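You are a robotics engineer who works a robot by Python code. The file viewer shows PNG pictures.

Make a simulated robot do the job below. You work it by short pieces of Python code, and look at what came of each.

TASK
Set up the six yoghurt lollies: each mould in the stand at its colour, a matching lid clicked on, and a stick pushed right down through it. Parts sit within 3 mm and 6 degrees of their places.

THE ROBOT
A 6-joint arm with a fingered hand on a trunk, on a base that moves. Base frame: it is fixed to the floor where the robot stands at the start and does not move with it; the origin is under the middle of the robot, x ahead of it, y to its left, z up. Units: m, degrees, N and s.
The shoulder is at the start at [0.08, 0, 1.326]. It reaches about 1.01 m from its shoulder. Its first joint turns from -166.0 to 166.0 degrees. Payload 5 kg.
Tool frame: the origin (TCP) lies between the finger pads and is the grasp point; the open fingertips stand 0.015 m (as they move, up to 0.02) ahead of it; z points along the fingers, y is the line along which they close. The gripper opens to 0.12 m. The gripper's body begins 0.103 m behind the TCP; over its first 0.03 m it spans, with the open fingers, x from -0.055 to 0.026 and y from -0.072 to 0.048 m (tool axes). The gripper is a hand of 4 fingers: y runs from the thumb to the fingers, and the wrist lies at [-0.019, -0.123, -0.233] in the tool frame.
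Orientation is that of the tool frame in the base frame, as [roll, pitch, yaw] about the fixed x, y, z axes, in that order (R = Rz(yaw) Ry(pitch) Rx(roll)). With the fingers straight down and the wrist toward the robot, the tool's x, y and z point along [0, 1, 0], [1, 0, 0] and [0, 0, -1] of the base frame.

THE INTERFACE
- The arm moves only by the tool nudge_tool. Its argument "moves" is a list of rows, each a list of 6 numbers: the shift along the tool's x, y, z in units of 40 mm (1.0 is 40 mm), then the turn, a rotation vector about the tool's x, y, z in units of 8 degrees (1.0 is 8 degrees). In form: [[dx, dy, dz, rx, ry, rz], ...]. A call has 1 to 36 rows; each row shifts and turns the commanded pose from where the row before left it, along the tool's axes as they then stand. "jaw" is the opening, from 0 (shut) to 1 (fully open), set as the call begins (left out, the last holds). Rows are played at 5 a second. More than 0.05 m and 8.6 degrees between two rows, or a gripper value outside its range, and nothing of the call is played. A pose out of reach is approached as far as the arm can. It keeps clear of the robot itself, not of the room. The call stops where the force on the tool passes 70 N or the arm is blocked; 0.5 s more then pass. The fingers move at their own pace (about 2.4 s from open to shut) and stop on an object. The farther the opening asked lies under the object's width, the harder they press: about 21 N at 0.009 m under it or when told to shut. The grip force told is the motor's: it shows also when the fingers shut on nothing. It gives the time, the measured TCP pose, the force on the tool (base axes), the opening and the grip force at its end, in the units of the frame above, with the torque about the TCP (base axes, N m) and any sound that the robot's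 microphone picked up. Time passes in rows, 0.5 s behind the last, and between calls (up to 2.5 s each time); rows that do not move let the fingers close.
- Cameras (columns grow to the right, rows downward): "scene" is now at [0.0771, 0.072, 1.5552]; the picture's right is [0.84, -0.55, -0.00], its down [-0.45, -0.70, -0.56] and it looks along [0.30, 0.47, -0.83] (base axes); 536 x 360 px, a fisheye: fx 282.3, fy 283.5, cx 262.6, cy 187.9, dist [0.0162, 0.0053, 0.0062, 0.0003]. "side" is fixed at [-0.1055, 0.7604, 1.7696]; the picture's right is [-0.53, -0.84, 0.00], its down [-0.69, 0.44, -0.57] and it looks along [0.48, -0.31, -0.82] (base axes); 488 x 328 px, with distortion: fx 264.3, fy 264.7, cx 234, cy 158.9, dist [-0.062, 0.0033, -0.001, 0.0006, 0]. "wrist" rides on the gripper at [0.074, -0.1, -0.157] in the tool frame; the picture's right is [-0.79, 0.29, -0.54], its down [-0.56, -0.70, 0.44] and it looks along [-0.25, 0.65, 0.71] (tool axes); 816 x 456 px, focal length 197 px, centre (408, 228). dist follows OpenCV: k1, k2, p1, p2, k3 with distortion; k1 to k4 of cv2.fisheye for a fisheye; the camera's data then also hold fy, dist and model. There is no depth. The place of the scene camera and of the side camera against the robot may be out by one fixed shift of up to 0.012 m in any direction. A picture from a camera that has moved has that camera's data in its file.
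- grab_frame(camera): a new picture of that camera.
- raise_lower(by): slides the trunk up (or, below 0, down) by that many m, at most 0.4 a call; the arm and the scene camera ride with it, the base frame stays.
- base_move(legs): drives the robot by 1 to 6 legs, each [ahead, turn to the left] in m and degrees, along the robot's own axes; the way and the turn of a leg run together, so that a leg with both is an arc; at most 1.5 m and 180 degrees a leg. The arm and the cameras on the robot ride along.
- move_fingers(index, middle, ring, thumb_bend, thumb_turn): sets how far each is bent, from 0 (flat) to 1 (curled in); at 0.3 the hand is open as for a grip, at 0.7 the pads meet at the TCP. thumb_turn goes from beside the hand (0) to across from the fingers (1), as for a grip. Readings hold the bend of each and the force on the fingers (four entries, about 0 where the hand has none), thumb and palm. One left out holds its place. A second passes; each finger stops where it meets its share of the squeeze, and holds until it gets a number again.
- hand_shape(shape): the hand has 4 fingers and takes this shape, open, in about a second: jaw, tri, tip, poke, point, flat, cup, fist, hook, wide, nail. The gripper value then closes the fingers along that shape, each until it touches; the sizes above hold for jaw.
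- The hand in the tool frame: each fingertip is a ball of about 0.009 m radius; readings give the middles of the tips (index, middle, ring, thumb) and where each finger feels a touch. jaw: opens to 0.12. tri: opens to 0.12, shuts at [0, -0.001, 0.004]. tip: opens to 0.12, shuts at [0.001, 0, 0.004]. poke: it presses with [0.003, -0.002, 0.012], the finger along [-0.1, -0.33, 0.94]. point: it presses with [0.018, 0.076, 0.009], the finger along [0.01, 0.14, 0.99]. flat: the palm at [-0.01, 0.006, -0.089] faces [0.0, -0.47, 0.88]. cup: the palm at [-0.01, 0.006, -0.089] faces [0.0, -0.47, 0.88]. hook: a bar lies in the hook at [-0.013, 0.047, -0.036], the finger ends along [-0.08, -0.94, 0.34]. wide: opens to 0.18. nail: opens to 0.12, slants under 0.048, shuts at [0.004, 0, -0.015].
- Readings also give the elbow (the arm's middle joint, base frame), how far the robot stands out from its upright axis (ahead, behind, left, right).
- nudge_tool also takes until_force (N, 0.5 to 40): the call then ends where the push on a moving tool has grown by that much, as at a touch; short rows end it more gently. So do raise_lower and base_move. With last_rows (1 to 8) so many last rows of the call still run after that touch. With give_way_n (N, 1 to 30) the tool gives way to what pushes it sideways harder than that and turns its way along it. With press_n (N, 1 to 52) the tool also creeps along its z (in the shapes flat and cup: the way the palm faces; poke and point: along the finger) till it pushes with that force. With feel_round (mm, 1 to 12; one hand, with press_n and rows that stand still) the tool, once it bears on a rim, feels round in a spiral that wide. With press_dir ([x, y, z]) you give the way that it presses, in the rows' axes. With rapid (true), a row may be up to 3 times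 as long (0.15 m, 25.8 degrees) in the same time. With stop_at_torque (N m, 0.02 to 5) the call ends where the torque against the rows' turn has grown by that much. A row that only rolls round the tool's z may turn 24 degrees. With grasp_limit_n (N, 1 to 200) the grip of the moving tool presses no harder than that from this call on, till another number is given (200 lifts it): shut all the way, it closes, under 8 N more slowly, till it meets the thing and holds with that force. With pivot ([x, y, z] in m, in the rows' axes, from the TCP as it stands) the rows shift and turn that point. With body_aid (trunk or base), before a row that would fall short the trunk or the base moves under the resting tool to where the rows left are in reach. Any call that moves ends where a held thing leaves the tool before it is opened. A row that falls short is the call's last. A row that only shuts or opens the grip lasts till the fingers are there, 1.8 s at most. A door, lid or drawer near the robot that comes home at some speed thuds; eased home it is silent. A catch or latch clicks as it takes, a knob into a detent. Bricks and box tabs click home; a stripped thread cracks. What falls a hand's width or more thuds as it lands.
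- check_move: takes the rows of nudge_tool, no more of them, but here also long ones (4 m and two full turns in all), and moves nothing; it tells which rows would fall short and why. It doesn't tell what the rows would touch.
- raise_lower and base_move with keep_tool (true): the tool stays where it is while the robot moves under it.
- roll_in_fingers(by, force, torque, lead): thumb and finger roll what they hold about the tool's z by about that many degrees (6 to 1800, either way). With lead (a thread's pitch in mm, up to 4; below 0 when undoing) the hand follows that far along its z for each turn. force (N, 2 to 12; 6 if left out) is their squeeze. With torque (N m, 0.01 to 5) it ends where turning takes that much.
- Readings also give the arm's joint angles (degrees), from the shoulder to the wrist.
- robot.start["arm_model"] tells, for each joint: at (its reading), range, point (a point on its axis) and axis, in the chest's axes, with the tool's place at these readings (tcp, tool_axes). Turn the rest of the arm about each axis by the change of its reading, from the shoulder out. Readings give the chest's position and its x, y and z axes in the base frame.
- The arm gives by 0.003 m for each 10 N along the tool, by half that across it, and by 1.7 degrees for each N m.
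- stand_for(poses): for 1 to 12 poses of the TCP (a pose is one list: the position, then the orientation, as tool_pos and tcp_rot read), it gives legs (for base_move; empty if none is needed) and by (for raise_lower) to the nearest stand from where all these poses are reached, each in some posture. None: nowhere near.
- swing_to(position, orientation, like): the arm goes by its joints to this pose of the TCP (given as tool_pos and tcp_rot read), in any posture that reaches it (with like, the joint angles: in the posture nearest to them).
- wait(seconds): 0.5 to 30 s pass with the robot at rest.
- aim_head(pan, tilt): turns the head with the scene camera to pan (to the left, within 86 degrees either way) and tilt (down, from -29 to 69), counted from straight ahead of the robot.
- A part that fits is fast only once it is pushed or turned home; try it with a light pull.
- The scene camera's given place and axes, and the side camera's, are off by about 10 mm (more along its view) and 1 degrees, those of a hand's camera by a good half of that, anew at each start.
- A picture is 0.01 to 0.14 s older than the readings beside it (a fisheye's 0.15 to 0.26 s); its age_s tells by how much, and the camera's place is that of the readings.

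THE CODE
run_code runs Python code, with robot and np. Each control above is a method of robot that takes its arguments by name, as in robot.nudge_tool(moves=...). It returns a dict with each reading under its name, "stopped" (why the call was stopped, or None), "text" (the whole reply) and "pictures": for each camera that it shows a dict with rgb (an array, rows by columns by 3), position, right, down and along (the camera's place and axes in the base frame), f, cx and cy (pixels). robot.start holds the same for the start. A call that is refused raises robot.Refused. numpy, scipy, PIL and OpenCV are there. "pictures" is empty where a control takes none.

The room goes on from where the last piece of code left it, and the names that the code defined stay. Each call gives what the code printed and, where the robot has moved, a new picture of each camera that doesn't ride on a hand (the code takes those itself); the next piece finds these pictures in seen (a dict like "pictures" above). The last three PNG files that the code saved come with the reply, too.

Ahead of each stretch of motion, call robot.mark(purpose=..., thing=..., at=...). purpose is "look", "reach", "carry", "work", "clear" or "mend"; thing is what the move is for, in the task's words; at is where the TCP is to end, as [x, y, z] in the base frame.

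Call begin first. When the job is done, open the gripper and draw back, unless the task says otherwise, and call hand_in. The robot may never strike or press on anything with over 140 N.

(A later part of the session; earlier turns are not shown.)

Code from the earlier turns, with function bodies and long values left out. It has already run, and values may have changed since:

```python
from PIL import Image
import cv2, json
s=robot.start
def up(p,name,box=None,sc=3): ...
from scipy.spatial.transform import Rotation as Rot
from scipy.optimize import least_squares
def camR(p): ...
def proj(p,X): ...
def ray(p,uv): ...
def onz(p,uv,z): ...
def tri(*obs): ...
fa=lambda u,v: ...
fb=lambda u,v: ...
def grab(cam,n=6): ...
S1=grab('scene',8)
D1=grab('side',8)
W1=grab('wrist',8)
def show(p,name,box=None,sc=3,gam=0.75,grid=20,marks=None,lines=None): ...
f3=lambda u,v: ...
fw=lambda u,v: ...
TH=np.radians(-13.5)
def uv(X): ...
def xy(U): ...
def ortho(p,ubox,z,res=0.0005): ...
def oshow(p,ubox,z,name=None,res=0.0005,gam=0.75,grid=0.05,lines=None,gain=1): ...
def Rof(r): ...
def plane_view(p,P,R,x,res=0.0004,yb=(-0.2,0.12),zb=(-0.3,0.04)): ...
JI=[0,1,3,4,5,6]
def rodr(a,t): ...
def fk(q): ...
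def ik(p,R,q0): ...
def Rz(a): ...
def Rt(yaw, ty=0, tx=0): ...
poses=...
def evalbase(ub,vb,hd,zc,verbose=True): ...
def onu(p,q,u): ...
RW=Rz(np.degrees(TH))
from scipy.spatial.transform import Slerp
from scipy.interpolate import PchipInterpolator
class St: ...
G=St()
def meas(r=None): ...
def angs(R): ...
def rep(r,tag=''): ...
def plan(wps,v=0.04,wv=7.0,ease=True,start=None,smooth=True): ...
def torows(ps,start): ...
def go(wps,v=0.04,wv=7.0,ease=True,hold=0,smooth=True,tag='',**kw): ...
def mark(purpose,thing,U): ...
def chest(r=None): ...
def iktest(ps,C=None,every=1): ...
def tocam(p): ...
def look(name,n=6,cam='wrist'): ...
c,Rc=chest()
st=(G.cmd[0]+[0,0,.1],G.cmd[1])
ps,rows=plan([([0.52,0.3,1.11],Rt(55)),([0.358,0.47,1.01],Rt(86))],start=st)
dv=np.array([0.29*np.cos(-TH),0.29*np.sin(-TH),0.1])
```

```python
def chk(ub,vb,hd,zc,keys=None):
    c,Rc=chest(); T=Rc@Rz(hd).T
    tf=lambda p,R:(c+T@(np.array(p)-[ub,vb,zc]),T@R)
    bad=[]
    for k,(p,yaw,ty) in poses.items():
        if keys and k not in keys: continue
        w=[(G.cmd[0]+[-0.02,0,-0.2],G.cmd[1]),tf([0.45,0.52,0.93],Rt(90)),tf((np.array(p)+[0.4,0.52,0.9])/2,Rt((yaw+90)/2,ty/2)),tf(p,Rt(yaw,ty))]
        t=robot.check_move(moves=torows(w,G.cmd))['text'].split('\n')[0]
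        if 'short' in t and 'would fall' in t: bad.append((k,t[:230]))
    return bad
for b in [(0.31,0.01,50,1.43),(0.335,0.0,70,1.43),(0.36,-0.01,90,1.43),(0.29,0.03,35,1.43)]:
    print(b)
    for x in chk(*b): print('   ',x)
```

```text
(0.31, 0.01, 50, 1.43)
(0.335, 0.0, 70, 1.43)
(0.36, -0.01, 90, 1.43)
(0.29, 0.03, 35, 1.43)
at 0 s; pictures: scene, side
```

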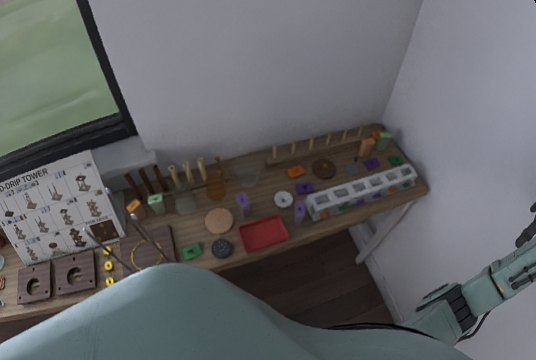

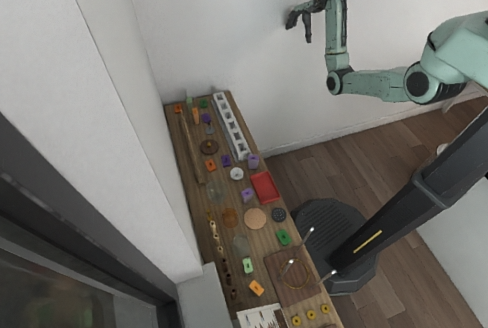

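```python
mark('reach','orange mould',[0.57,0.49,1.0])
r=rep(robot.raise_lower(by=0.10,keep_tool=True),'trunk')
print(meas()[0]-G.cmd[0])
G.cmd=meas()
w=[([0.62,0.30,1.05],Rt(58))]
ps,rows=plan(w); iktest(ps,every=3); print(robot.check_move(moves=rows)['text'][:200])
r=go(w,tag='swing1')
print(r['pictures'].keys())
W=look('W1'); show(W,'w.png',sc=2,grid=50)
P,R=meas(); print('cam in tool',R.T@(W['position']-P),camR(W)@R)
P,R=G.cmd; print('cam in cmd',R.T@(W['position']-P),camR(W)@R)
```

```text
trunk t 2.1 P [0.7125 0.0613 1.1201] ang [13.5  0.   0. ] F [ 1.8  0.5 -0.5] T [0. 0. 0.] w 0.1198 gf 0.1 q [14.2, 35.9, 0.0, 103.8, 8.7, -103.5, -9.4] zc 1.4261 stop None
[-0.0003  0.0013 -0.0002]
0 [0.708 0.073 1.117] [  13.   35.  104.   10. -103.  -10.] 0.0000 elbow [0.34 0.02 1.12]
3 [0.673 0.164 1.09 ] [   7.   32.  106.   15. -103.  -18.] 0.0000 elbow [0.32 0.05 1.1 ]
6 [0.634 0.264 1.061] [  -2.   30.  103.   21. -100.  -26.] 0.0000 elbow [0.31 0.08 1.09]
8 [0.62 0.3  1.05] [ -5.  30. 100.  23. -99. -29.] 0.0000 elbow [0.3  0.1  1.09]
every row is in reach
fingertips at the last pose, as now bent (base frame): [[0.715, 0.199, 1.047], [0.731, 0.184, 1.046], [0.747, 0.169, 1.051], [0.623, 0.098, 1.049]]
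swing1 t 4.3 P [0.6217 0.2986 1.0498] ang [58.2 -0.2  0. ] F [ 0.1 -0.8  0.4] T [-0.02  0.03 -0.01] w 0.1198 gf 0.0 q [-4.9, 29.9, 0.0, 100.4, 22.8, -99.3, -29.8] zc 1.426 stop None
    joints allow a turn about the tool's z of [100.0, -50.0]
    rows 9 meas-cmd mm [ 1.7 -1.4 -0.2] deg [-0.11 -0.17  0.2 ]
dict_keys([])
cam in tool [ 0.074  -0.1019 -0.1563] [[-0.7885  0.2887 -0.5432]
 [-0.5607 -0.7002  0.442 ]
 [-0.2528  0.653   0.7139]]
cam in cmd [ 0.072  -0.1025 -0.1558] [[-0.7856  0.2915 -0.5459]
 [-0.5647 -0.6982  0.44  ]
 [-0.253   0.6539  0.713 ]]
at 4 s; pictures: scene, side, w.png
```

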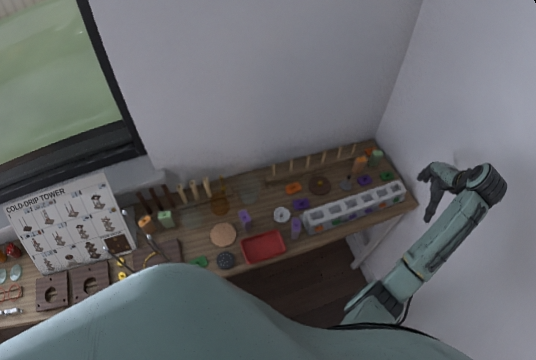

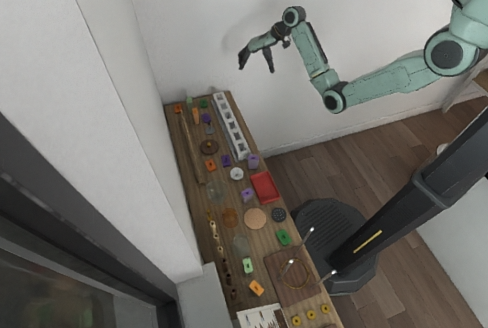

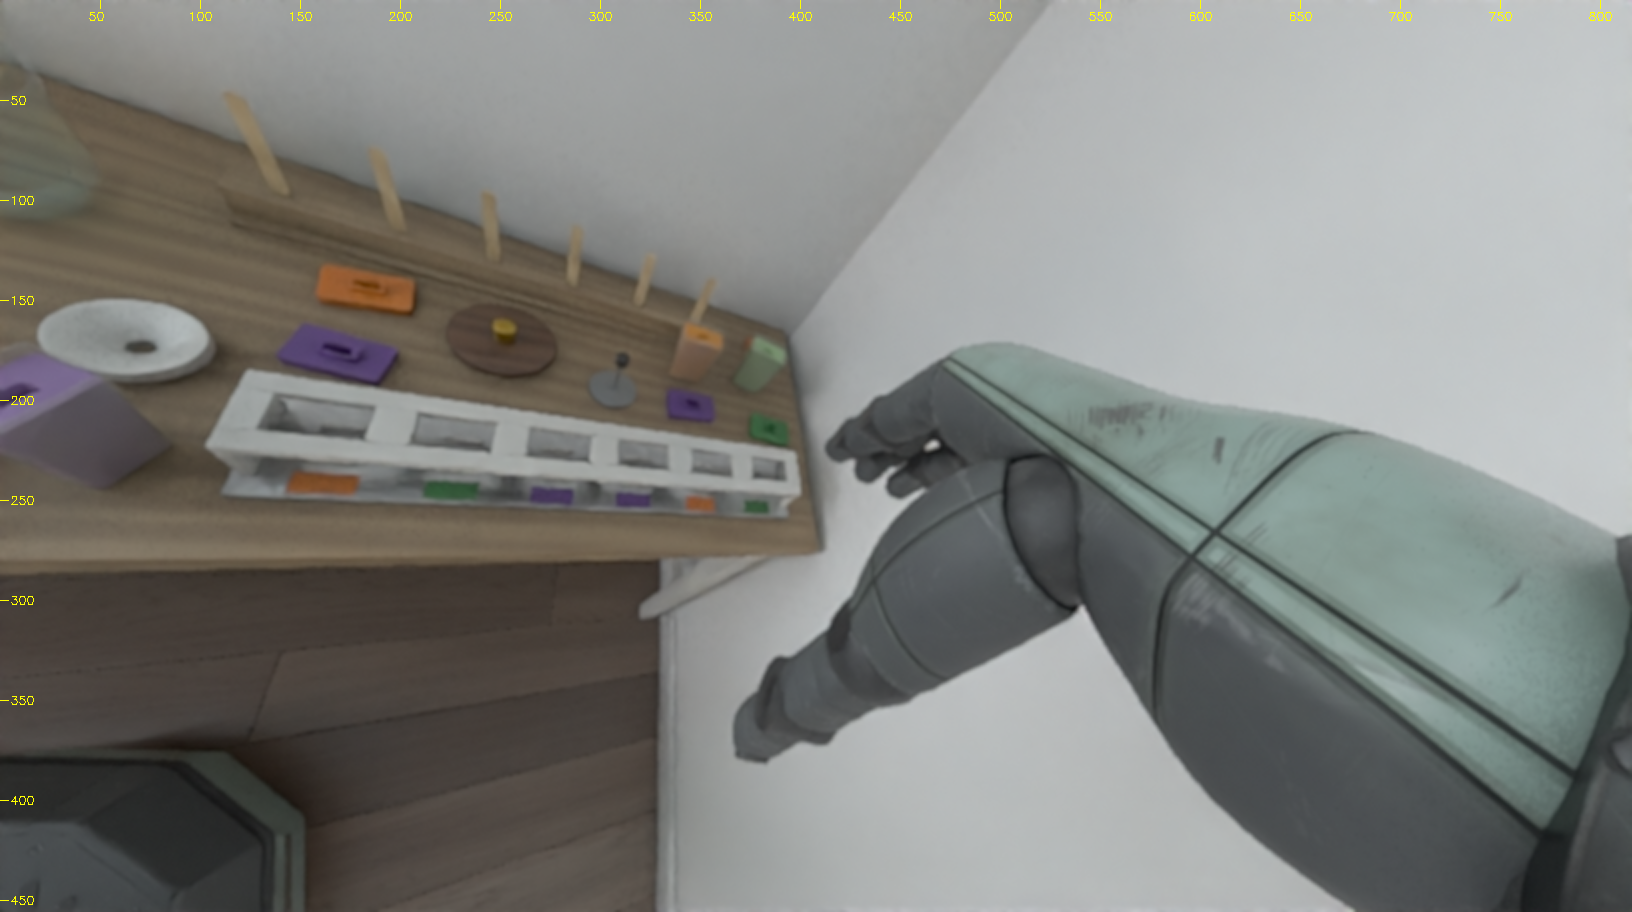

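```python
S=look('S1',6,'scene'); D=look('D1',6,'side')
a=show(S,None,(400,140,520,260),sc=7); b=show(D,None,(215,0,335,120),sc=7); Image.fromarray(np.hstack([a,b])).save('a.png')
r=rep(robot.hand_shape(shape='tri'),'tri'); print(r['fingertips'],r['bend'])
w=[([0.57,0.48,0.99],Rt(86))]
ps,rows=plan(w); iktest(ps,every=3); print(robot.check_move(moves=rows)['text'][:200])
r=go(w,tag='swing2',jaw=0.45,hold=2); print(r['fingertips'],r['bend'])
W=look('W2'); show(W,'w.png',sc=2,grid=50,marks=proj(W,W['tips']@W['tool'][1].T+W['tool'][0]))
P,R=meas(); print('cam in tool',R.T@(W['position']-P),camR(W)@R)
P,R=G.cmd; print('cam in cmd',R.T@(W['position']-P),camR(W)@R)
```

```text
tri t 5.2 P [0.6217 0.2983 1.0499] ang [58.1 -0.2 -0.2] F [-0.2 -0.4  0.3] T [ 0.01 -0.01  0.  ] w 0.1185 gf 0.0 q [-4.9, 29.9, 0.0, 100.4, 22.9, -99.2, -29.7] zc 1.426 stop None
[[0.011, 0.0683, 0.0043], [-0.0117, 0.0691, 0.0053], [-0.0329, -0.0079, -0.0611], [-0.0005, -0.0695, 0.0019]] [0.31, 0.3, 0.93, 0.3, 0.97]
0 [0.617 0.312 1.046] [ -6.  30.  99.  23. -99. -30.] 0.0000 elbow [0.3  0.1  1.09]
3 [0.59  0.407 1.014] [-14.  33.  88.  26. -93. -39.] 0.0000 elbow [0.3  0.14 1.11]
6 [0.57 0.48 0.99] [-20.  37.  76.  28. -89. -47.] 0.0000 elbow [0.31 0.17 1.13]
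every row is in reach
fingertips at the last pose, as now bent (base frame): [[0.676, 0.401, 0.987], [0.698, 0.395, 0.986], [0.695, 0.315, 1.052], [0.645, 0.266, 0.989]]
swing2 t 7.2 P [0.5686 0.478  0.9917] ang [85.9 -0.1  0.4] F [-0.8  0.  -0.2] T [ 0.01  0.03 -0.01] w 0.0535 gf 0.1 q [-20.4, 37.1, 0.0, 76.6, 28.0, -89.1, -46.3] zc 1.426 stop None
    mean force [0.09, 0.29, -0.25]
    joints allow a turn about the tool's z of [160.0, -50.0]
    rows 9 meas-cmd mm [-1.4 -2.   1.7] deg [-0.41 -0.07 -0.1 ]
[[0.0107, 0.0363, 0.005], [-0.0115, 0.0347, 0.0048], [-0.0329, -0.0077, -0.0651], [0.0, -0.0367, 0.0048]] [0.52, 0.52, 0.95, 0.52, 1.0]
cam in tool [ 0.0748 -0.1002 -0.1577] [[-0.7887  0.2854 -0.5445]
 [-0.5597 -0.7001  0.4436]
 [-0.2546  0.6547  0.7119]]
cam in cmd [ 0.0764 -0.1011 -0.16  ] [[-0.7882  0.2878 -0.5439]
 [-0.5592 -0.7041  0.4377]
 [-0.257   0.6492  0.716 ]]
at 7 s; pictures: scene, side, a.png, w.png
```

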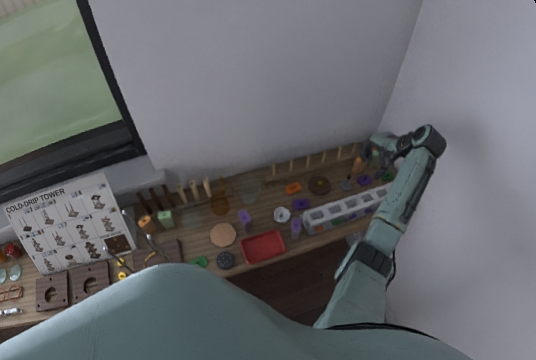

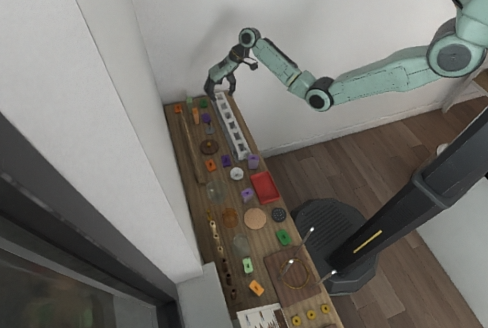

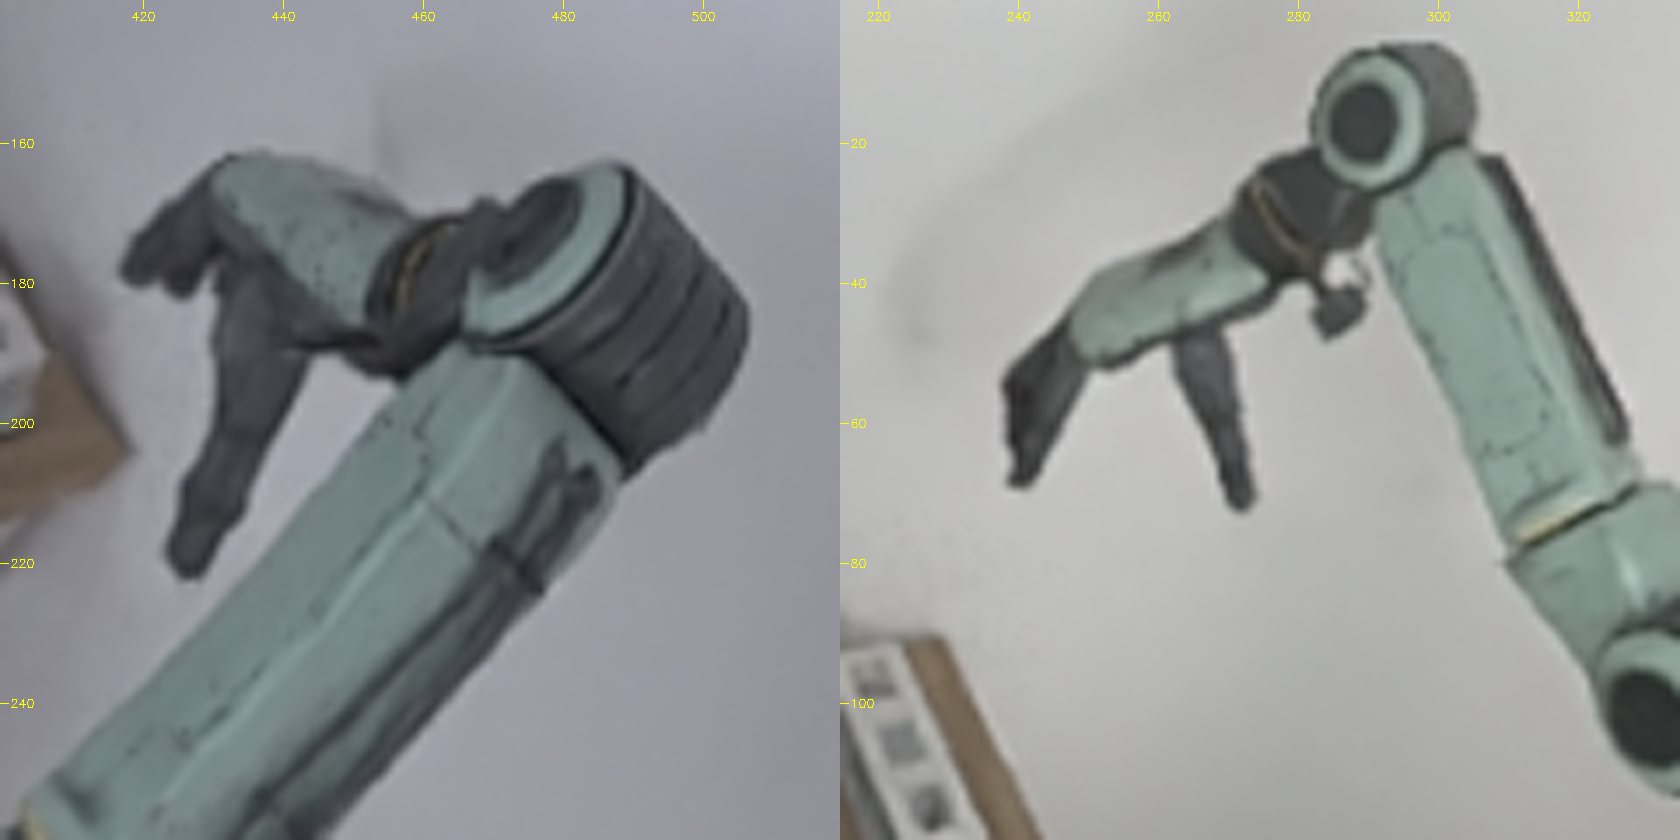

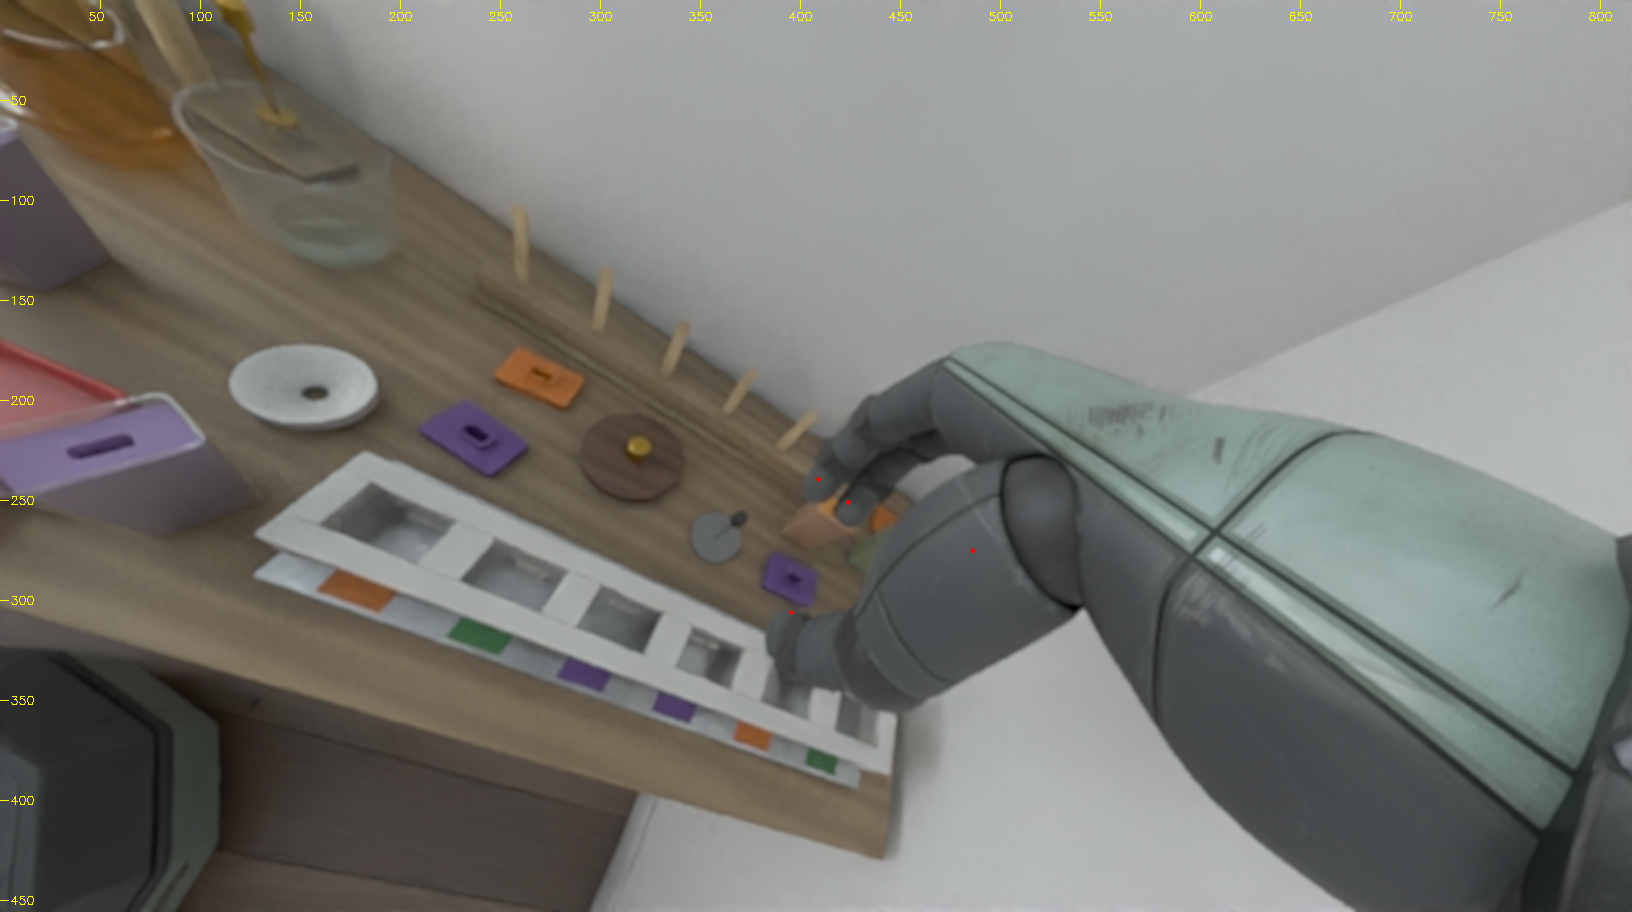

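```python
mark('reach','orange mould',G.cmd[0])
r=rep(robot.base_move(legs=[[0.165,-41.5],[0.165,78]],keep_tool=True),'base')
c,Rc=chest(); print(c,np.degrees(np.arctan2(Rc[1,0],Rc[0,0])), r['robot x, y, heading'])
print(meas()[0]-G.cmd[0])
W=look('W3'); show(W,'w.png',sc=2,grid=50)
```

```text
base t 24.8 P [0.5529 0.487  0.992 ] ang [88.   0.1 -0.1] F [-0.1 -0.  -0.9] T [-0.05  0.02 -0.01] w 0.0537 gf 0.0 q [-2.5, 5.6, 0.0, 126.8, 19.9, -99.6, -24.4] zc 1.4259 stop None
[0.3119 0.0115 1.4259] 52.03632230484291 [0.3041, -0.0595, 38.5]
[-0.0171  0.007   0.002 ]
at 25 s; pictures: scene, side, w.png
```

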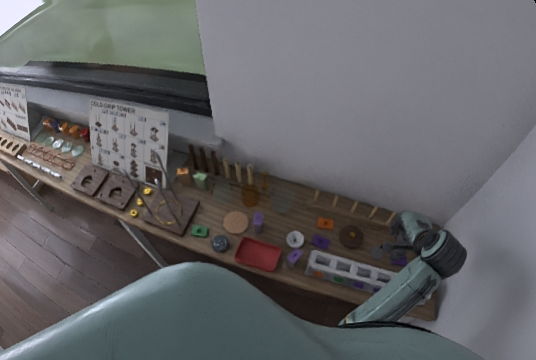

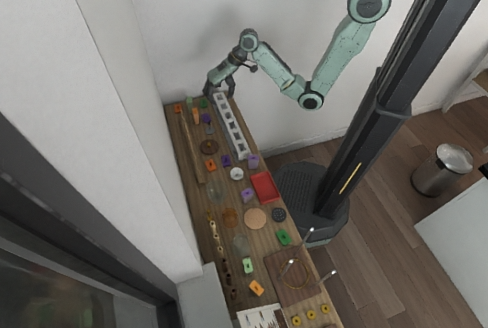

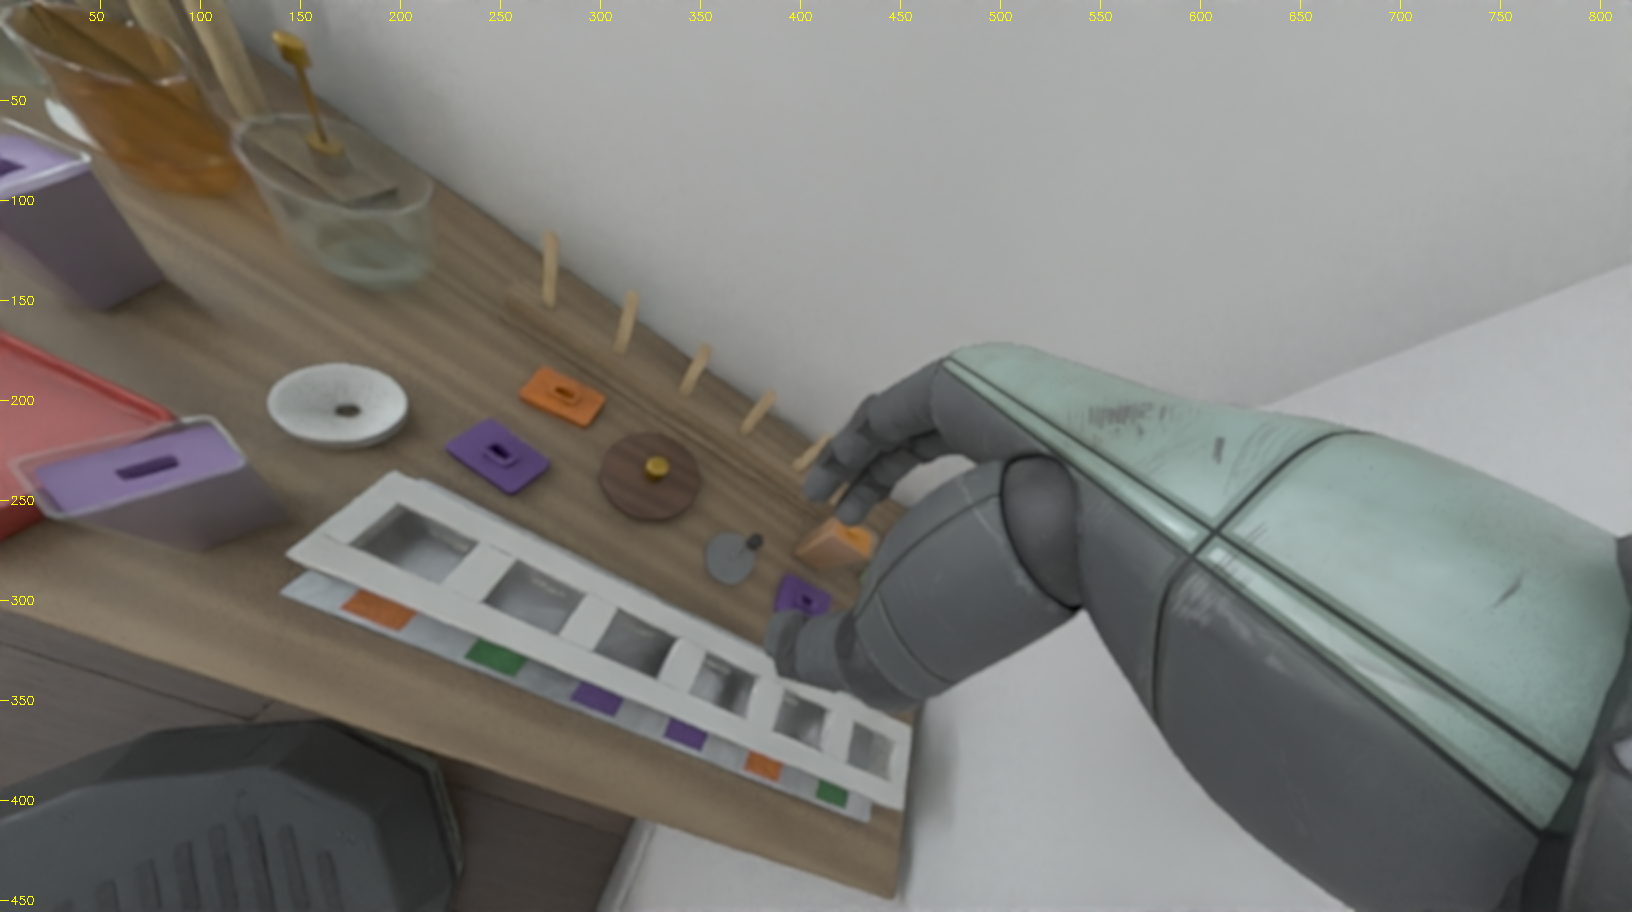

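```python
G.cmd=meas()
V=G.views
f2=lambda u,v:((u+.5)/2-.5,(v+.5)/2-.5)
for k in('W0','W1','W2','W3'):
    W=V[k]; P,R=W['tool']; print(k,R.T@(W['position']-P),np.degrees(Rot.from_matrix((camR(W)@R)@(camR(V['W0'])@V['W0']['tool'][1]).T).as_rotvec()))
pts={'pFL':{'W1':f2(207,443),'W2':f2(255,534),'W3':f2(286,553)},'pBL':{'W1':f2(248,370),'W2':f2(365,452),'W3':f2(393,471)},
'pFR':{'W0':fw(1075,645),'W1':f2(800,494),'W2':f2(889,775),'W3':f2(902,810)},'pBR':{'W0':fw(962,538),'W1':f2(796,452),'W2':f2(897,714),'W3':f2(910,728)},
'h1FL':{'W1':f2(257,425),'W2':f2(322,522),'W3':f2(352,541)},'h1BL':{'W1':f2(274,393),'W2':f2(371,483),'W3':f2(399,503)},'h1BR':{'W1':f2(377,405),'W2':f2(452,519),'W3':f2(477,541)},'h1FR':{'W1':f2(364,439),'W2':f2(406,561),'W3':f2(433,582)},
'bFL':{'W1':f2(223,493),'W2':f2(253,575),'W3':f2(280,593)},'bFR':{'W0':fw(1125,733),'W1':f2(787,516),'W2':f2(857,787),'W3':f2(868,822)},
'l1FL':{'W1':f2(287,490),'W2':f2(317,590),'W3':f2(341,607)},'l1FR':{'W1':f2(355,494),'W2':f2(377,613),'W3':f2(399,631)},'l1BR':{'W1':f2(361,478),'W2':f2(396,596),'W3':f2(416,615)},
'tFR':{'W0':fw(1298,765),'W1':f2(824,548),'W2':f2(884,858),'W3':f2(896,898)},
'knob':{'W1':f2(505,327),'W2':f2(639,446),'W3':f2(657,466)},'pin':{'W1':f2(622,359),'W2':f2(739,519),'W3':f2(755,541)},
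's1':{'W1':f2(234,94),'W2':f2(519,208),'W3':f2(550,233)},'s2':{'W1':f2(377,148),'W2':f2(607,268),'W3':f2(632,292)},'s3':{'W1':f2(488,193),'W2':f2(685,322),'W3':f2(705,346)},
's1b':{'W1':f2(283,193),'W2':f2(522,281),'W3':f2(550,304)},
'lP2':{'W0':fw(388,547),'W1':f2(692,403),'W2':f2(793,578),'W3':f2(806,599)}}
for k,o in pts.items():
    X,e=tri(*[(V[n],q) for n,q in o.items()]); print(k,X,np.round(np.array(e)*1000,1))
show(V['W3'],'a.png',(130,220,470,420),sc=5); show(V['W1'],'b.png',(90,150,420,280),sc=5)
```

```text
W0 [ 0.0746 -0.1017 -0.1578] [ 0. -0.  0.]
W1 [ 0.074  -0.1019 -0.1563] [0.0843 0.0212 0.0834]
W2 [ 0.0748 -0.1002 -0.1577] [ 0.0276 -0.1534 -0.0166]
W3 [ 0.0759 -0.1009 -0.1568] [-0.0272  0.1093  0.1323]
pFL [0.3465 0.412  0.8571] [2.4 1.8 1.4]
pBL [0.3458 0.466  0.8543] [2.6 2.1 1.4]
pFR [0.7454 0.4069 0.8597] [5.4 2.9 0.8 2. ]
pBR [0.7414 0.453  0.8681] [6.6 0.4 7.2 5.9]
h1FL [0.3607 0.4266 0.8569] [2.7 1.7 1.5]
h1BL [0.3594 0.4528 0.8527] [2.9 1.9 1.8]
h1BR [0.4046 0.4506 0.8586] [0.9 1.2 1.3]
h1FR [0.4031 0.4237 0.8579] [0.1 0.9 0.8]
bFL [0.3413 0.3987 0.8135] [1.8 1.6 1.6]
bFR [0.7492 0.3946 0.8185] [4.  2.2 0.8 1.8]
l1FL [0.3671 0.4018 0.8149] [2.3 1.7 1.2]
l1FR [0.3974 0.4009 0.815 ] [1.7 1.2 1. ]
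l1BR [0.3998 0.4105 0.822 ] [2.  1.8 1.1]
tFR [0.7942 0.357  0.8111] [3.4 5.4 2.9 2.8]
knob [0.4612 0.5602 0.8414] [1.4 1.8 1. ]
pin [0.5554 0.5293 0.8714] [1.2 1.4 0.3]
s1 [0.3086 0.643  0.9108] [2.2 1.9 1.7]
s2 [0.3789 0.6302 0.9215] [1.7 2.1 1.5]
s3 [0.4423 0.6276 0.9217] [1.1 2.4 1.7]
s1b [0.3071 0.6502 0.834 ] [1.8 1.7 2.3]
lP2 [0.6363 0.526  0.8294] [5.4 3.  0.9 2.4]
at 25 s; pictures: a.png, b.png
```

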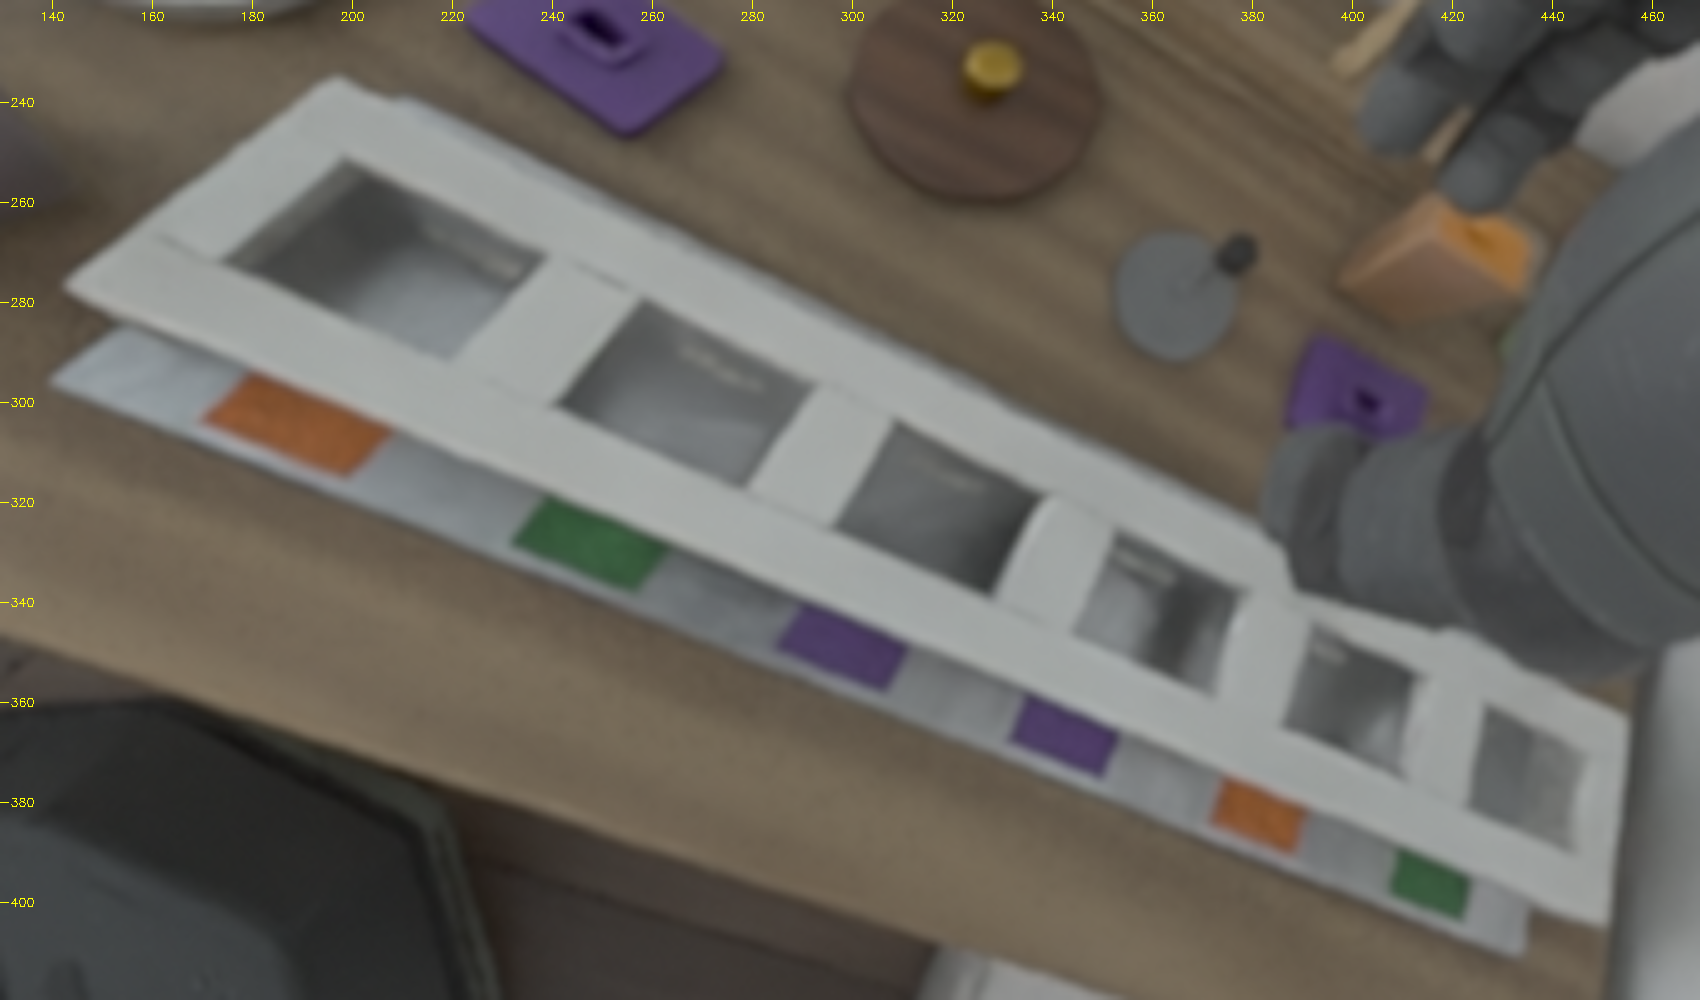

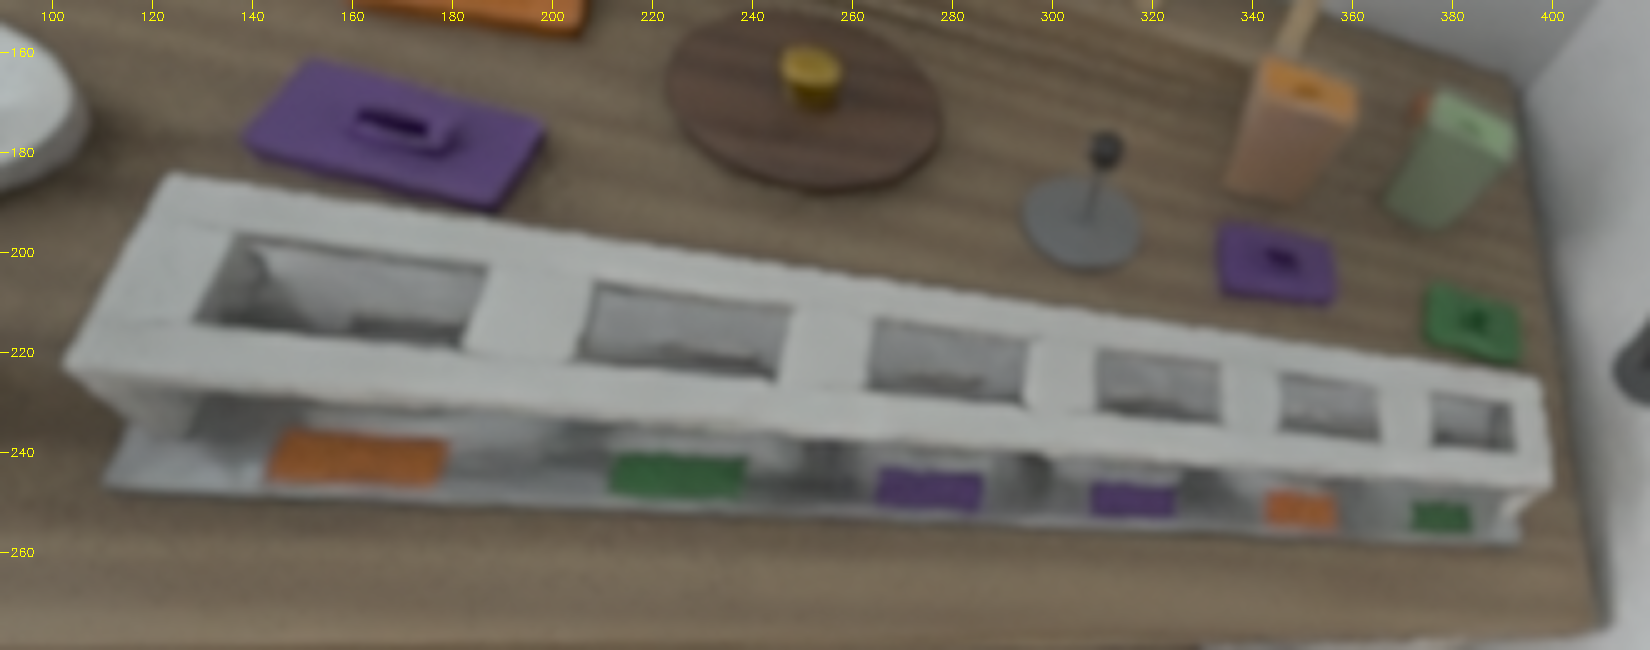

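```python
# nominal mount = mean over views
Cn=np.array([0.0745,-0.1008,-0.157]); Mn=Rot.from_matrix(np.array([(camR(V[k])@V[k]['tool'][1]).T for k in('W0','W1','W2','W3')])).mean().as_matrix()  # columns: right, down, along in tool
def toolpose(W):
    # average of the tool reading and the pose implied by the camera's reading
    P,R=W['tool']; R2=camR(W).T@Mn.T; Rm=Rot.from_matrix(np.array([R,R2])).mean().as_matrix(); P2=W['position']-Rm@Cn
    return (P+P2)/2,Rm
def wcam(P,R,m):
    M=Rot.from_rotvec(m[3:6]).as_matrix()@Mn; A=R@M
    c={'position':P+R@(Cn+m[:3]),'right':A[:,0],'down':A[:,1],'along':A[:,2],'f':197.3*(1+m[6]),'cx':408+m[8],'cy':228+m[9]}
    if m[7]!=0: c['model']='radial'; c['dist']=np.array([m[7],0,0,0,0])
    return c
g5=lambda x0,y0:(lambda u,v:(x0+(u+.5)/5-.5,y0+(v+.5)/5-.5))
a3=g5(130,220); a1=g5(90,150)
SP={}  # (kind,i,sa,sb): {view:uv}
def add(view,f,kind,i,L):
    for (sa,sb),q in zip([(-1,-1),(-1,1),(1,1),(1,-1)],L):
        if q is not None: SP.setdefault((kind,i,sa,sb),{})[view]=f(*q)
for i,L in enumerate([[(222,261),(345,157),(548,257),(450,362)],[(553,405),(643,297),(818,384),(747,488)],[(830,526),(895,418),(1043,493),(995,598)],[(1072,634),(1117,528),(1243,590),(1214,698)],[(1282,726),(1313,622),(1423,677),(1404,781)],[(1467,806),(1484,703),(1588,754),(1575,855)]]): add('W3',a3,'h',i,L)
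for i,L in enumerate([[(200,417),None,None,(346,478)],[(508,542),None,None,(639,593)],[(775,646),None,None,(886,692)],[(1008,738),None,None,(1104,778)],[(1210,820),None,None,(1295,854)],[(1388,890),None,None,(1465,921)]]): add('W3',a3,'l',i,L)
add('W3',a3,'p',0,[None,(338,75),(1630,715),None])
for i,L in enumerate([[(193,323),(234,233),(491,267),(463,350)],[(574,360),(594,281),(793,306),(778,383)],[(865,390),(872,316),(1030,340),(1027,405)],[(1096,412),(1096,347),(1221,365),(1222,425)],[(1281,430),(1279,372),(1378,386),(1381,441)],[(1432,445),(1430,391),(1511,402),(1516,453)]]): add('W1',a1,'h',i,L)
for i,L in enumerate([[(264,481),(284,430),(452,440),(440,487)],[(606,494),(614,452),(749,458),(746,499)],[(876,505),(878,467),(984,472),(983,511)],[(1091,514),(1091,481),(1177,485),(1176,518)],[(1265,523),(1267,492),(1337,495),(1336,527)],[(1411,529),(1413,502),(1472,505),(1471,533)]]): add('W1',a1,'l',i,L)
add('W1',a1,'p',0,[None,(170,172),(1540,378),None])
add('W0',fw,'h',3,[(123,868),(33,787),(347,718),(418,785)]); add('W0',fw,'h',4,[(538,755),(465,689),(688,639),(745,697)]); add('W0',fw,'h',5,[(838,674),(778,615),(948,577),(998,633)])
add('W0',fw,'l',3,[(366,988),(326,952),(499,896),(532,930)]); add('W0',fw,'l',4,[(704,872),(664,838),(795,797),(828,828)]); add('W0',fw,'l',5,[(952,782),(922,755),(1024,724),(1046,748)]); add('W0',fw,'p',0,[None,None,(963,536),None])
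add('W2',f2,'h',0,[(322,522),(371,483),(452,519),(406,561)]); add('W2',f2,'h',1,[(461,578),(497,537),(567,571),(538,612)]); add('W2',f2,'h',2,[(576,625),(603,586),(662,615),(641,655)]); add('W2',f2,'h',3,[(675,665),(693,627),(744,653),(730,691)])
add('W2',f2,'l',0,[(317,590),None,None,(377,613)]); add('W2',f2,'l',1,[(447,636),None,None,(501,655)]); add('W2',f2,'l',2,[(556,675),None,None,(601,691)]); add('W2',f2,'l',3,[(652,709),None,None,(690,723)]); add('W2',f2,'l',4,[(733,738),None,None,(766,751)]); add('W2',f2,'l',5,[(805,763),None,None,(834,774)]); add('W2',f2,'p',0,[None,(365,452),(897,714),None])
# stand params: u0,v0,psi,pitch,ha,hb,zt,pa,pb,zl,lb,la,lw
st0=np.array([0.55,0.449,0,0.068,0.023,0.014,0.84,0.205,0.027,0.795,-0.035,0.015,0.005])
def spt(st,kind,i,sa,sb):
    u0,v0,psi,p,ha,hb,zt,pa,pb,zl,lb,la,lw=st
    a,b,z={'h':((i-2.5)*p+sa*ha,sb*hb,zt),'l':((i-2.5)*p+sa*la,lb+sb*lw,zl),'p':(sa*pa,sb*pb,zt)}[kind]
    return np.array([u0+a*np.cos(psi)-b*np.sin(psi),v0+a*np.sin(psi)+b*np.cos(psi),z])
free=['tFR','knob','pin','s1','s2','s3','s1b','lP2']
names=['W0','W1','W2','W3']
def BA(sig_m):
    x0=np.r_[np.zeros(10),st0,np.zeros(6*len(names)),np.concatenate([tri(*[(V[n],q) for n,q in pts[k].items()])[0] for k in free])]
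    def res(x,parts=False):
        m=x[:10]; st=x[10:23]; d=x[23:23+6*len(names)].reshape(-1,6); F=x[23+6*len(names):].reshape(-1,3); cams={}
        for n,dd in zip(names,d):
            P,R=toolpose(V[n]); cams[n]=wcam(P+dd[:3],Rot.from_rotvec(dd[3:]).as_matrix()@R,m)
        r1=np.concatenate([proj(cams[n],spt(st,*k))[0]-q for k,o in SP.items() for n,q in o.items()])
        r2=np.concatenate([proj(cams[n],X)[0]-q for k,X in zip(free,F) for n,q in pts[k].items()])
        if parts: return r1,r2
        return np.r_[r1/0.4,r2/0.7,m/sig_m,(d/np.r_[[0.0005]*3,[0.0015]*3]).ravel()]
    o=least_squares(res,x0,x_scale=1e-3,loss='soft_l1',f_scale=2); r1,r2=res(o.x,True); cov=np.linalg.inv(o.jac.T@o.jac); sd=np.sqrt(np.diag(cov))
    print('cost',o.cost,'rms',r1.std(),r2.std()); print('m',o.x[:3]*1000,np.degrees(o.x[3:6]),o.x[6:10]); print('sd',sd[:3]*1000,np.degrees(sd[3:6]),sd[6:10]); print('st',o.x[10:23]); print('sd',sd[10:23]); print(np.round(o.x[23:23+6*len(names)].reshape(-1,6)*1000,1)); print(dict(zip(free,np.round(o.x[23+6*len(names):].reshape(-1,3),4).tolist())))
    return o.x
xa=BA(np.r_[[0.006]*3,[0.012]*3,1e-5,1e-6,1e-2,1e-2])
xb=BA(np.r_[[0.006]*3,[0.012]*3,0.03,0.02,5,5])
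```

```text
cost 247.6102967242511 rms 0.7735807053178988 0.49824620279261983
m [-0.6149 12.7786  0.4632] [ 0.664  -0.434   0.0421] [-0.      0.     -0.0001 -0.0002]
sd [2.28   2.0625 5.9878] [0.1653 0.0948 0.4184] [0.   0.   0.01 0.01]
st [ 0.5543  0.4465 -0.014   0.0679  0.0227  0.0134  0.8449  0.2075  0.0283  0.8039 -0.0311  0.0158  0.0071]
sd [0.0028 0.0027 0.0073 0.0005 0.0002 0.0001 0.0065 0.0016 0.0004 0.0066 0.0003 0.0001 0.0001]
[[ 0.2 -0.  -0.4 -1.  -0.5  0.3]
 [-0.4 -0.2  0.   0.2  0.1 -0.6]
 [ 0.3 -0.2  0.4 -1.4 -0.1  1.2]
 [-0.1  0.5 -0.   0.6  1.  -0.8]]
{'tFR': [0.8098, 0.3637, 0.7966], 'knob': [0.4653, 0.5781, 0.8225], 'pin': [0.564, 0.5467, 0.8537], 's1': [0.3152, 0.6495, 0.9082], 's2': [0.3801, 0.6492, 0.9081], 's3': [0.4435, 0.6608, 0.8958], 's1b': [0.3109, 0.6611, 0.8259], 'lP2': [0.649, 0.5425, 0.808]}
cost 243.633687937815 rms 0.7689602071297281 0.4944262297895721
m [ 1.1835 17.8187  0.3587] [ 0.8392 -0.2572 -0.4629] [-0.0106  0.0002 -1.7418 -0.4096]
sd [2.608  3.1931 5.9848] [0.2236 0.1206 0.4754] [0.0057 0.0012 0.9475 0.5473]
st [ 0.5529  0.4498 -0.0073  0.0681  0.0227  0.0134  0.8472  0.2082  0.0283  0.8064 -0.0313  0.0158  0.0071]
sd [0.0029 0.0032 0.0079 0.0006 0.0002 0.0001 0.0065 0.0018 0.0004 0.0067 0.0003 0.0002 0.0001]
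[[ 0.2 -0.1 -0.2 -0.7 -0.4  0. ]
 [-0.4  0.1 -0.3  0.1 -0.2  0.1]
 [ 0.3 -0.3  0.4 -1.4 -0.   1.1]
 [-0.1  0.3  0.1  0.5  1.  -1.1]]
{'tFR': [0.8101, 0.3685, 0.7984], 'knob': [0.4628, 0.5796, 0.827], 'pin': [0.5618, 0.5493, 0.8574], 's1': [0.311, 0.6525, 0.9099], 's2': [0.3769, 0.6516, 0.9108], 's3': [0.4407, 0.6614, 0.9005], 's1b': [0.3066, 0.6632, 0.8281], 'lP2': [0.6468, 0.5455, 0.8121]}
at 25 s; pictures: none, as the robot has not moved
```

```python
from scipy.ndimage import map_coordinates, gaussian_filter1d
G.m=xa[:10].copy(); G.m[6:]=0
def cam_of(W,m=None,d=None):
    m=G.m if m is None else m
    P,R=toolpose(W); d=W.get('d',np.zeros(6)) if d is None else d
    return wcam(P+d[:3],Rot.from_rotvec(d[3:]).as_matrix()@R,m)
def tcam(m=None): return wcam(np.zeros(3),np.eye(3),G.m if m is None else m)
def full(W): c=cam_of(W); c['f32']=W['f32']; return c
def handmask(W,grow=2):
    M=np.zeros((456,816),np.uint8); c=tcam(); t=W['tips']
    cv2.fillPoly(M,[np.array([(466,180),(495,168),(600,195),(690,210),(816,262),(816,456),(665,456),(590,390),(540,308),(470,345),(447,358),(425,345),(420,305),(435,275),(465,240)],np.int32)],255)
    def caps(A,B,ra,rb):
        for s_ in np.linspace(0,1,12):
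            X=np.array(A)*(1-s_)+np.array(B)*s_; q=proj(c,X)[0]; dpt=(X-c['position'])@c['along']
            cv2.circle(M,(int(round(q[0])),int(round(q[1]))),int(np.ceil((ra*(1-s_)+rb*s_)*197/dpt*1.08)),255,-1)
    for i,x in enumerate((0.008,-0.014,-0.036)):
        if t[i][2]<-0.03: caps([x,0.04,-0.075],[x,0.02,-0.035],.012,.011); continue
        k=np.array([t[i][0],0.03+0.6*t[i][1],-0.035]); caps([x,0.045,-0.075],k,.013,.012); caps(k,t[i],.012,.0095)
    k=np.array([0,-0.04+0.35*t[3][1],-0.028]); caps([0,-0.05,-0.06],k,.016,.013); caps(k,t[3],.013,.0095)
    return cv2.dilate(M,np.ones((2*grow+1,2*grow+1),np.uint8))
def find_edge(im,q,n,w=2.5,pol=None,chan=None):
    ts=np.arange(-w-1.5,w+1.51,0.25); tg=np.array([-n[1],n[0]])
    P=q[None,None]+ts[:,None,None]*n+np.array([-0.7,0,0.7])[None,:,None]*tg
    pr=np.stack([map_coordinates(im[...,c],[P[...,1],P[...,0]],order=1,mode='nearest').mean(1) for c in range(3)],1)
    g=gaussian_filter1d(pr,2.5,axis=0,order=1,mode='nearest')*4
    if chan is not None: a=g@np.array(chan,float); a=a*pol if pol else np.abs(a)
    elif pol: a=g.mean(1)*pol*1.7
    else: a=np.linalg.norm(g,axis=1)
    ok=np.abs(ts)<=w; i=np.argmax(np.where(ok,a,-1e9))
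    if not(ok[i-1] and ok[i+1]): return None,0
    den=a[i-1]-2*a[i]+a[i+1]; o=0.5*(a[i-1]-a[i+1])/den if den<0 else 0
    return q+n*(ts[i]+0.25*o),a[i]
def edges(W,cam,segs,w=2.5,mask=None,step=2.0,trim=2.0,thr=4,vis=None):
    # segs: list of (A,B,opts). returns list of (segment index, 2D point, strength)
    out=[]
    for si,sg in enumerate(segs):
        A,B=sg[0],sg[1]; op=sg[2] if len(sg)>2 else {}
        if min((np.array([A,B])-cam['position'])@cam['along'])<0.02: continue
        a,b=proj(cam,[A,B]); L=np.linalg.norm(b-a); tr=op.get('trim',trim)
        if L<2*tr+0.5: continue
        t=(b-a)/L; n=np.array([-t[1],t[0]]); pol=op.get('pol')
        if pol and 'in' in op: pol=pol*np.sign((proj(cam,op['in'])[0]-a)@n)
        za,zb=(np.array([A,B])-cam['position'])@cam['along']
        for s_ in np.linspace(tr,L-tr,int(min(40,max(2,(L-2*tr)/step)))):
            q=a+t*s_
            if not(4<q[0]<811 and 4<q[1]<451): continue
            if mask is not None and mask[int(round(q[1])),int(round(q[0]))]: continue
            if vis is not None:
                f=s_/L; f=f/zb/(f/zb+(1-f)/za)
                if not vis(cam,A+(B-A)*f,op): continue
            e,st_=find_edge(W['f32'],q,n,w,pol,op.get('chan'))
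            if e is not None and st_>thr: out.append((si,e,st_))
    return out
def eres(cam,segs,obs):
    if not obs: return np.zeros(0)
    AB=np.array([[sg[0],sg[1]] for sg in segs]); q=proj(cam,AB.reshape(-1,3)).reshape(-1,2,2)
    si=np.array([o[0] for o in obs]); E=np.array([o[1] for o in obs]); a=q[si,0]; t=q[si,1]-a; t/=np.linalg.norm(t,axis=1)[:,None]
    return (E-a)[:,0]*-t[:,1]+(E-a)[:,1]*t[:,0]
def sframe(st):
    u0,v0,psi=st[:3]; return lambda a,b,z:np.array([u0+a*np.cos(psi)-b*np.sin(psi),v0+a*np.sin(psi)+b*np.cos(psi),z])
def stand_segs(st,holes=range(6)):
    u0,v0,psi,p,ha,hb,zt,pa,pb,zl,lb,la,lw=st; F=sframe(st); S=[]
    for i in range(6):
        c=(i-2.5)*p; C=[F(c+x*ha,y*hb,zt) for x,y in[(-1,-1),(-1,1),(1,1),(1,-1)]]
        for k in range(4): S.append((C[k],C[(k+1)%4],{'k':'h','pol':-1,'in':F(c,0,zt),'i':i,'side':k,'off':i not in holes}))
        C=[F(c+x*la,lb+y*lw,zl) for x,y in[(-1,-1),(-1,1),(1,1),(1,-1)]]
        ch={0:(1,0,-1),1:(-1,1,-0.0),2:(0,-1,1)}[[0,1,2,2,0,1][i]]
        for k in range(4): S.append((C[k],C[(k+1)%4],{'k':'l','pol':1,'chan':ch,'in':F(c,lb,zl),'i':i,'side':k}))
    return S
def stand_vis(st):
    def vis(cam,X,op):
        if op.get('off'): return False
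        o=cam['position']
        if op['k']=='l':
            for z in (st[6],st[6]-0.007):
                Y=X+(o-X)*(z-X[2])/(o[2]-X[2]); b=-(Y[0]-st[0])*np.sin(st[2])+(Y[1]-st[1])*np.cos(st[2])
                if b>-st[8]-0.004: return False
        if op['k']=='h' and op['side']==2 and o[0]<X[0]: return False   # lit inner wall hides this edge
        return True
    return vis
G.st=xa[10:23].copy()
for n,dd in zip(names,xa[23:47].reshape(-1,6)): V[n]['d']=dd
ims=[]
for n in('W3','W1'):
    W=V[n]; c=cam_of(W); S=stand_segs(G.st); M=handmask(W); ob=edges(W,c,S,mask=M,vis=stand_vis(G.st)); rr=eres(c,S,ob); print(n,len(ob),rr.std())
    cont=[cc[:,0,:].astype(float) for cc in cv2.findContours(M,cv2.RETR_LIST,cv2.CHAIN_APPROX_SIMPLE)[0]]
    ims.append(show(W,None,(90,170,490,420),sc=4,marks=[o[1] for o in ob],lines=cont))
Image.fromarray(ims[0]).save('a.png'); Image.fromarray(ims[1]).save('b.png')
th=np.linspace(0,2*np.pi,40)
def ball_outline(c,X,r):
    d=X-c['position']; D=np.linalg.norm(d); d/=D; a=np.cross(d,[0.3,0.5,1]); a/=np.linalg.norm(a); b=np.cross(d,a); rr=r*np.sqrt(1-r*r/D/D)
    return proj(c,X-d*r*r/D+rr*(np.cos(th)[:,None]*a+np.sin(th)[:,None]*b))
Image.fromarray(np.hstack([show(V[n],None,(355,195,475,390),sc=6,gam=.55,lines=[ball_outline(tcam(),t,0.009) for t in V[n]['tips']]) for n in('W1','W3')])).save('w.png')
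```

```text
W3 322 0.3506078426663077
W1 315 0.2855070701160263
at 25 s; pictures: a.png, b.png, w.png
```

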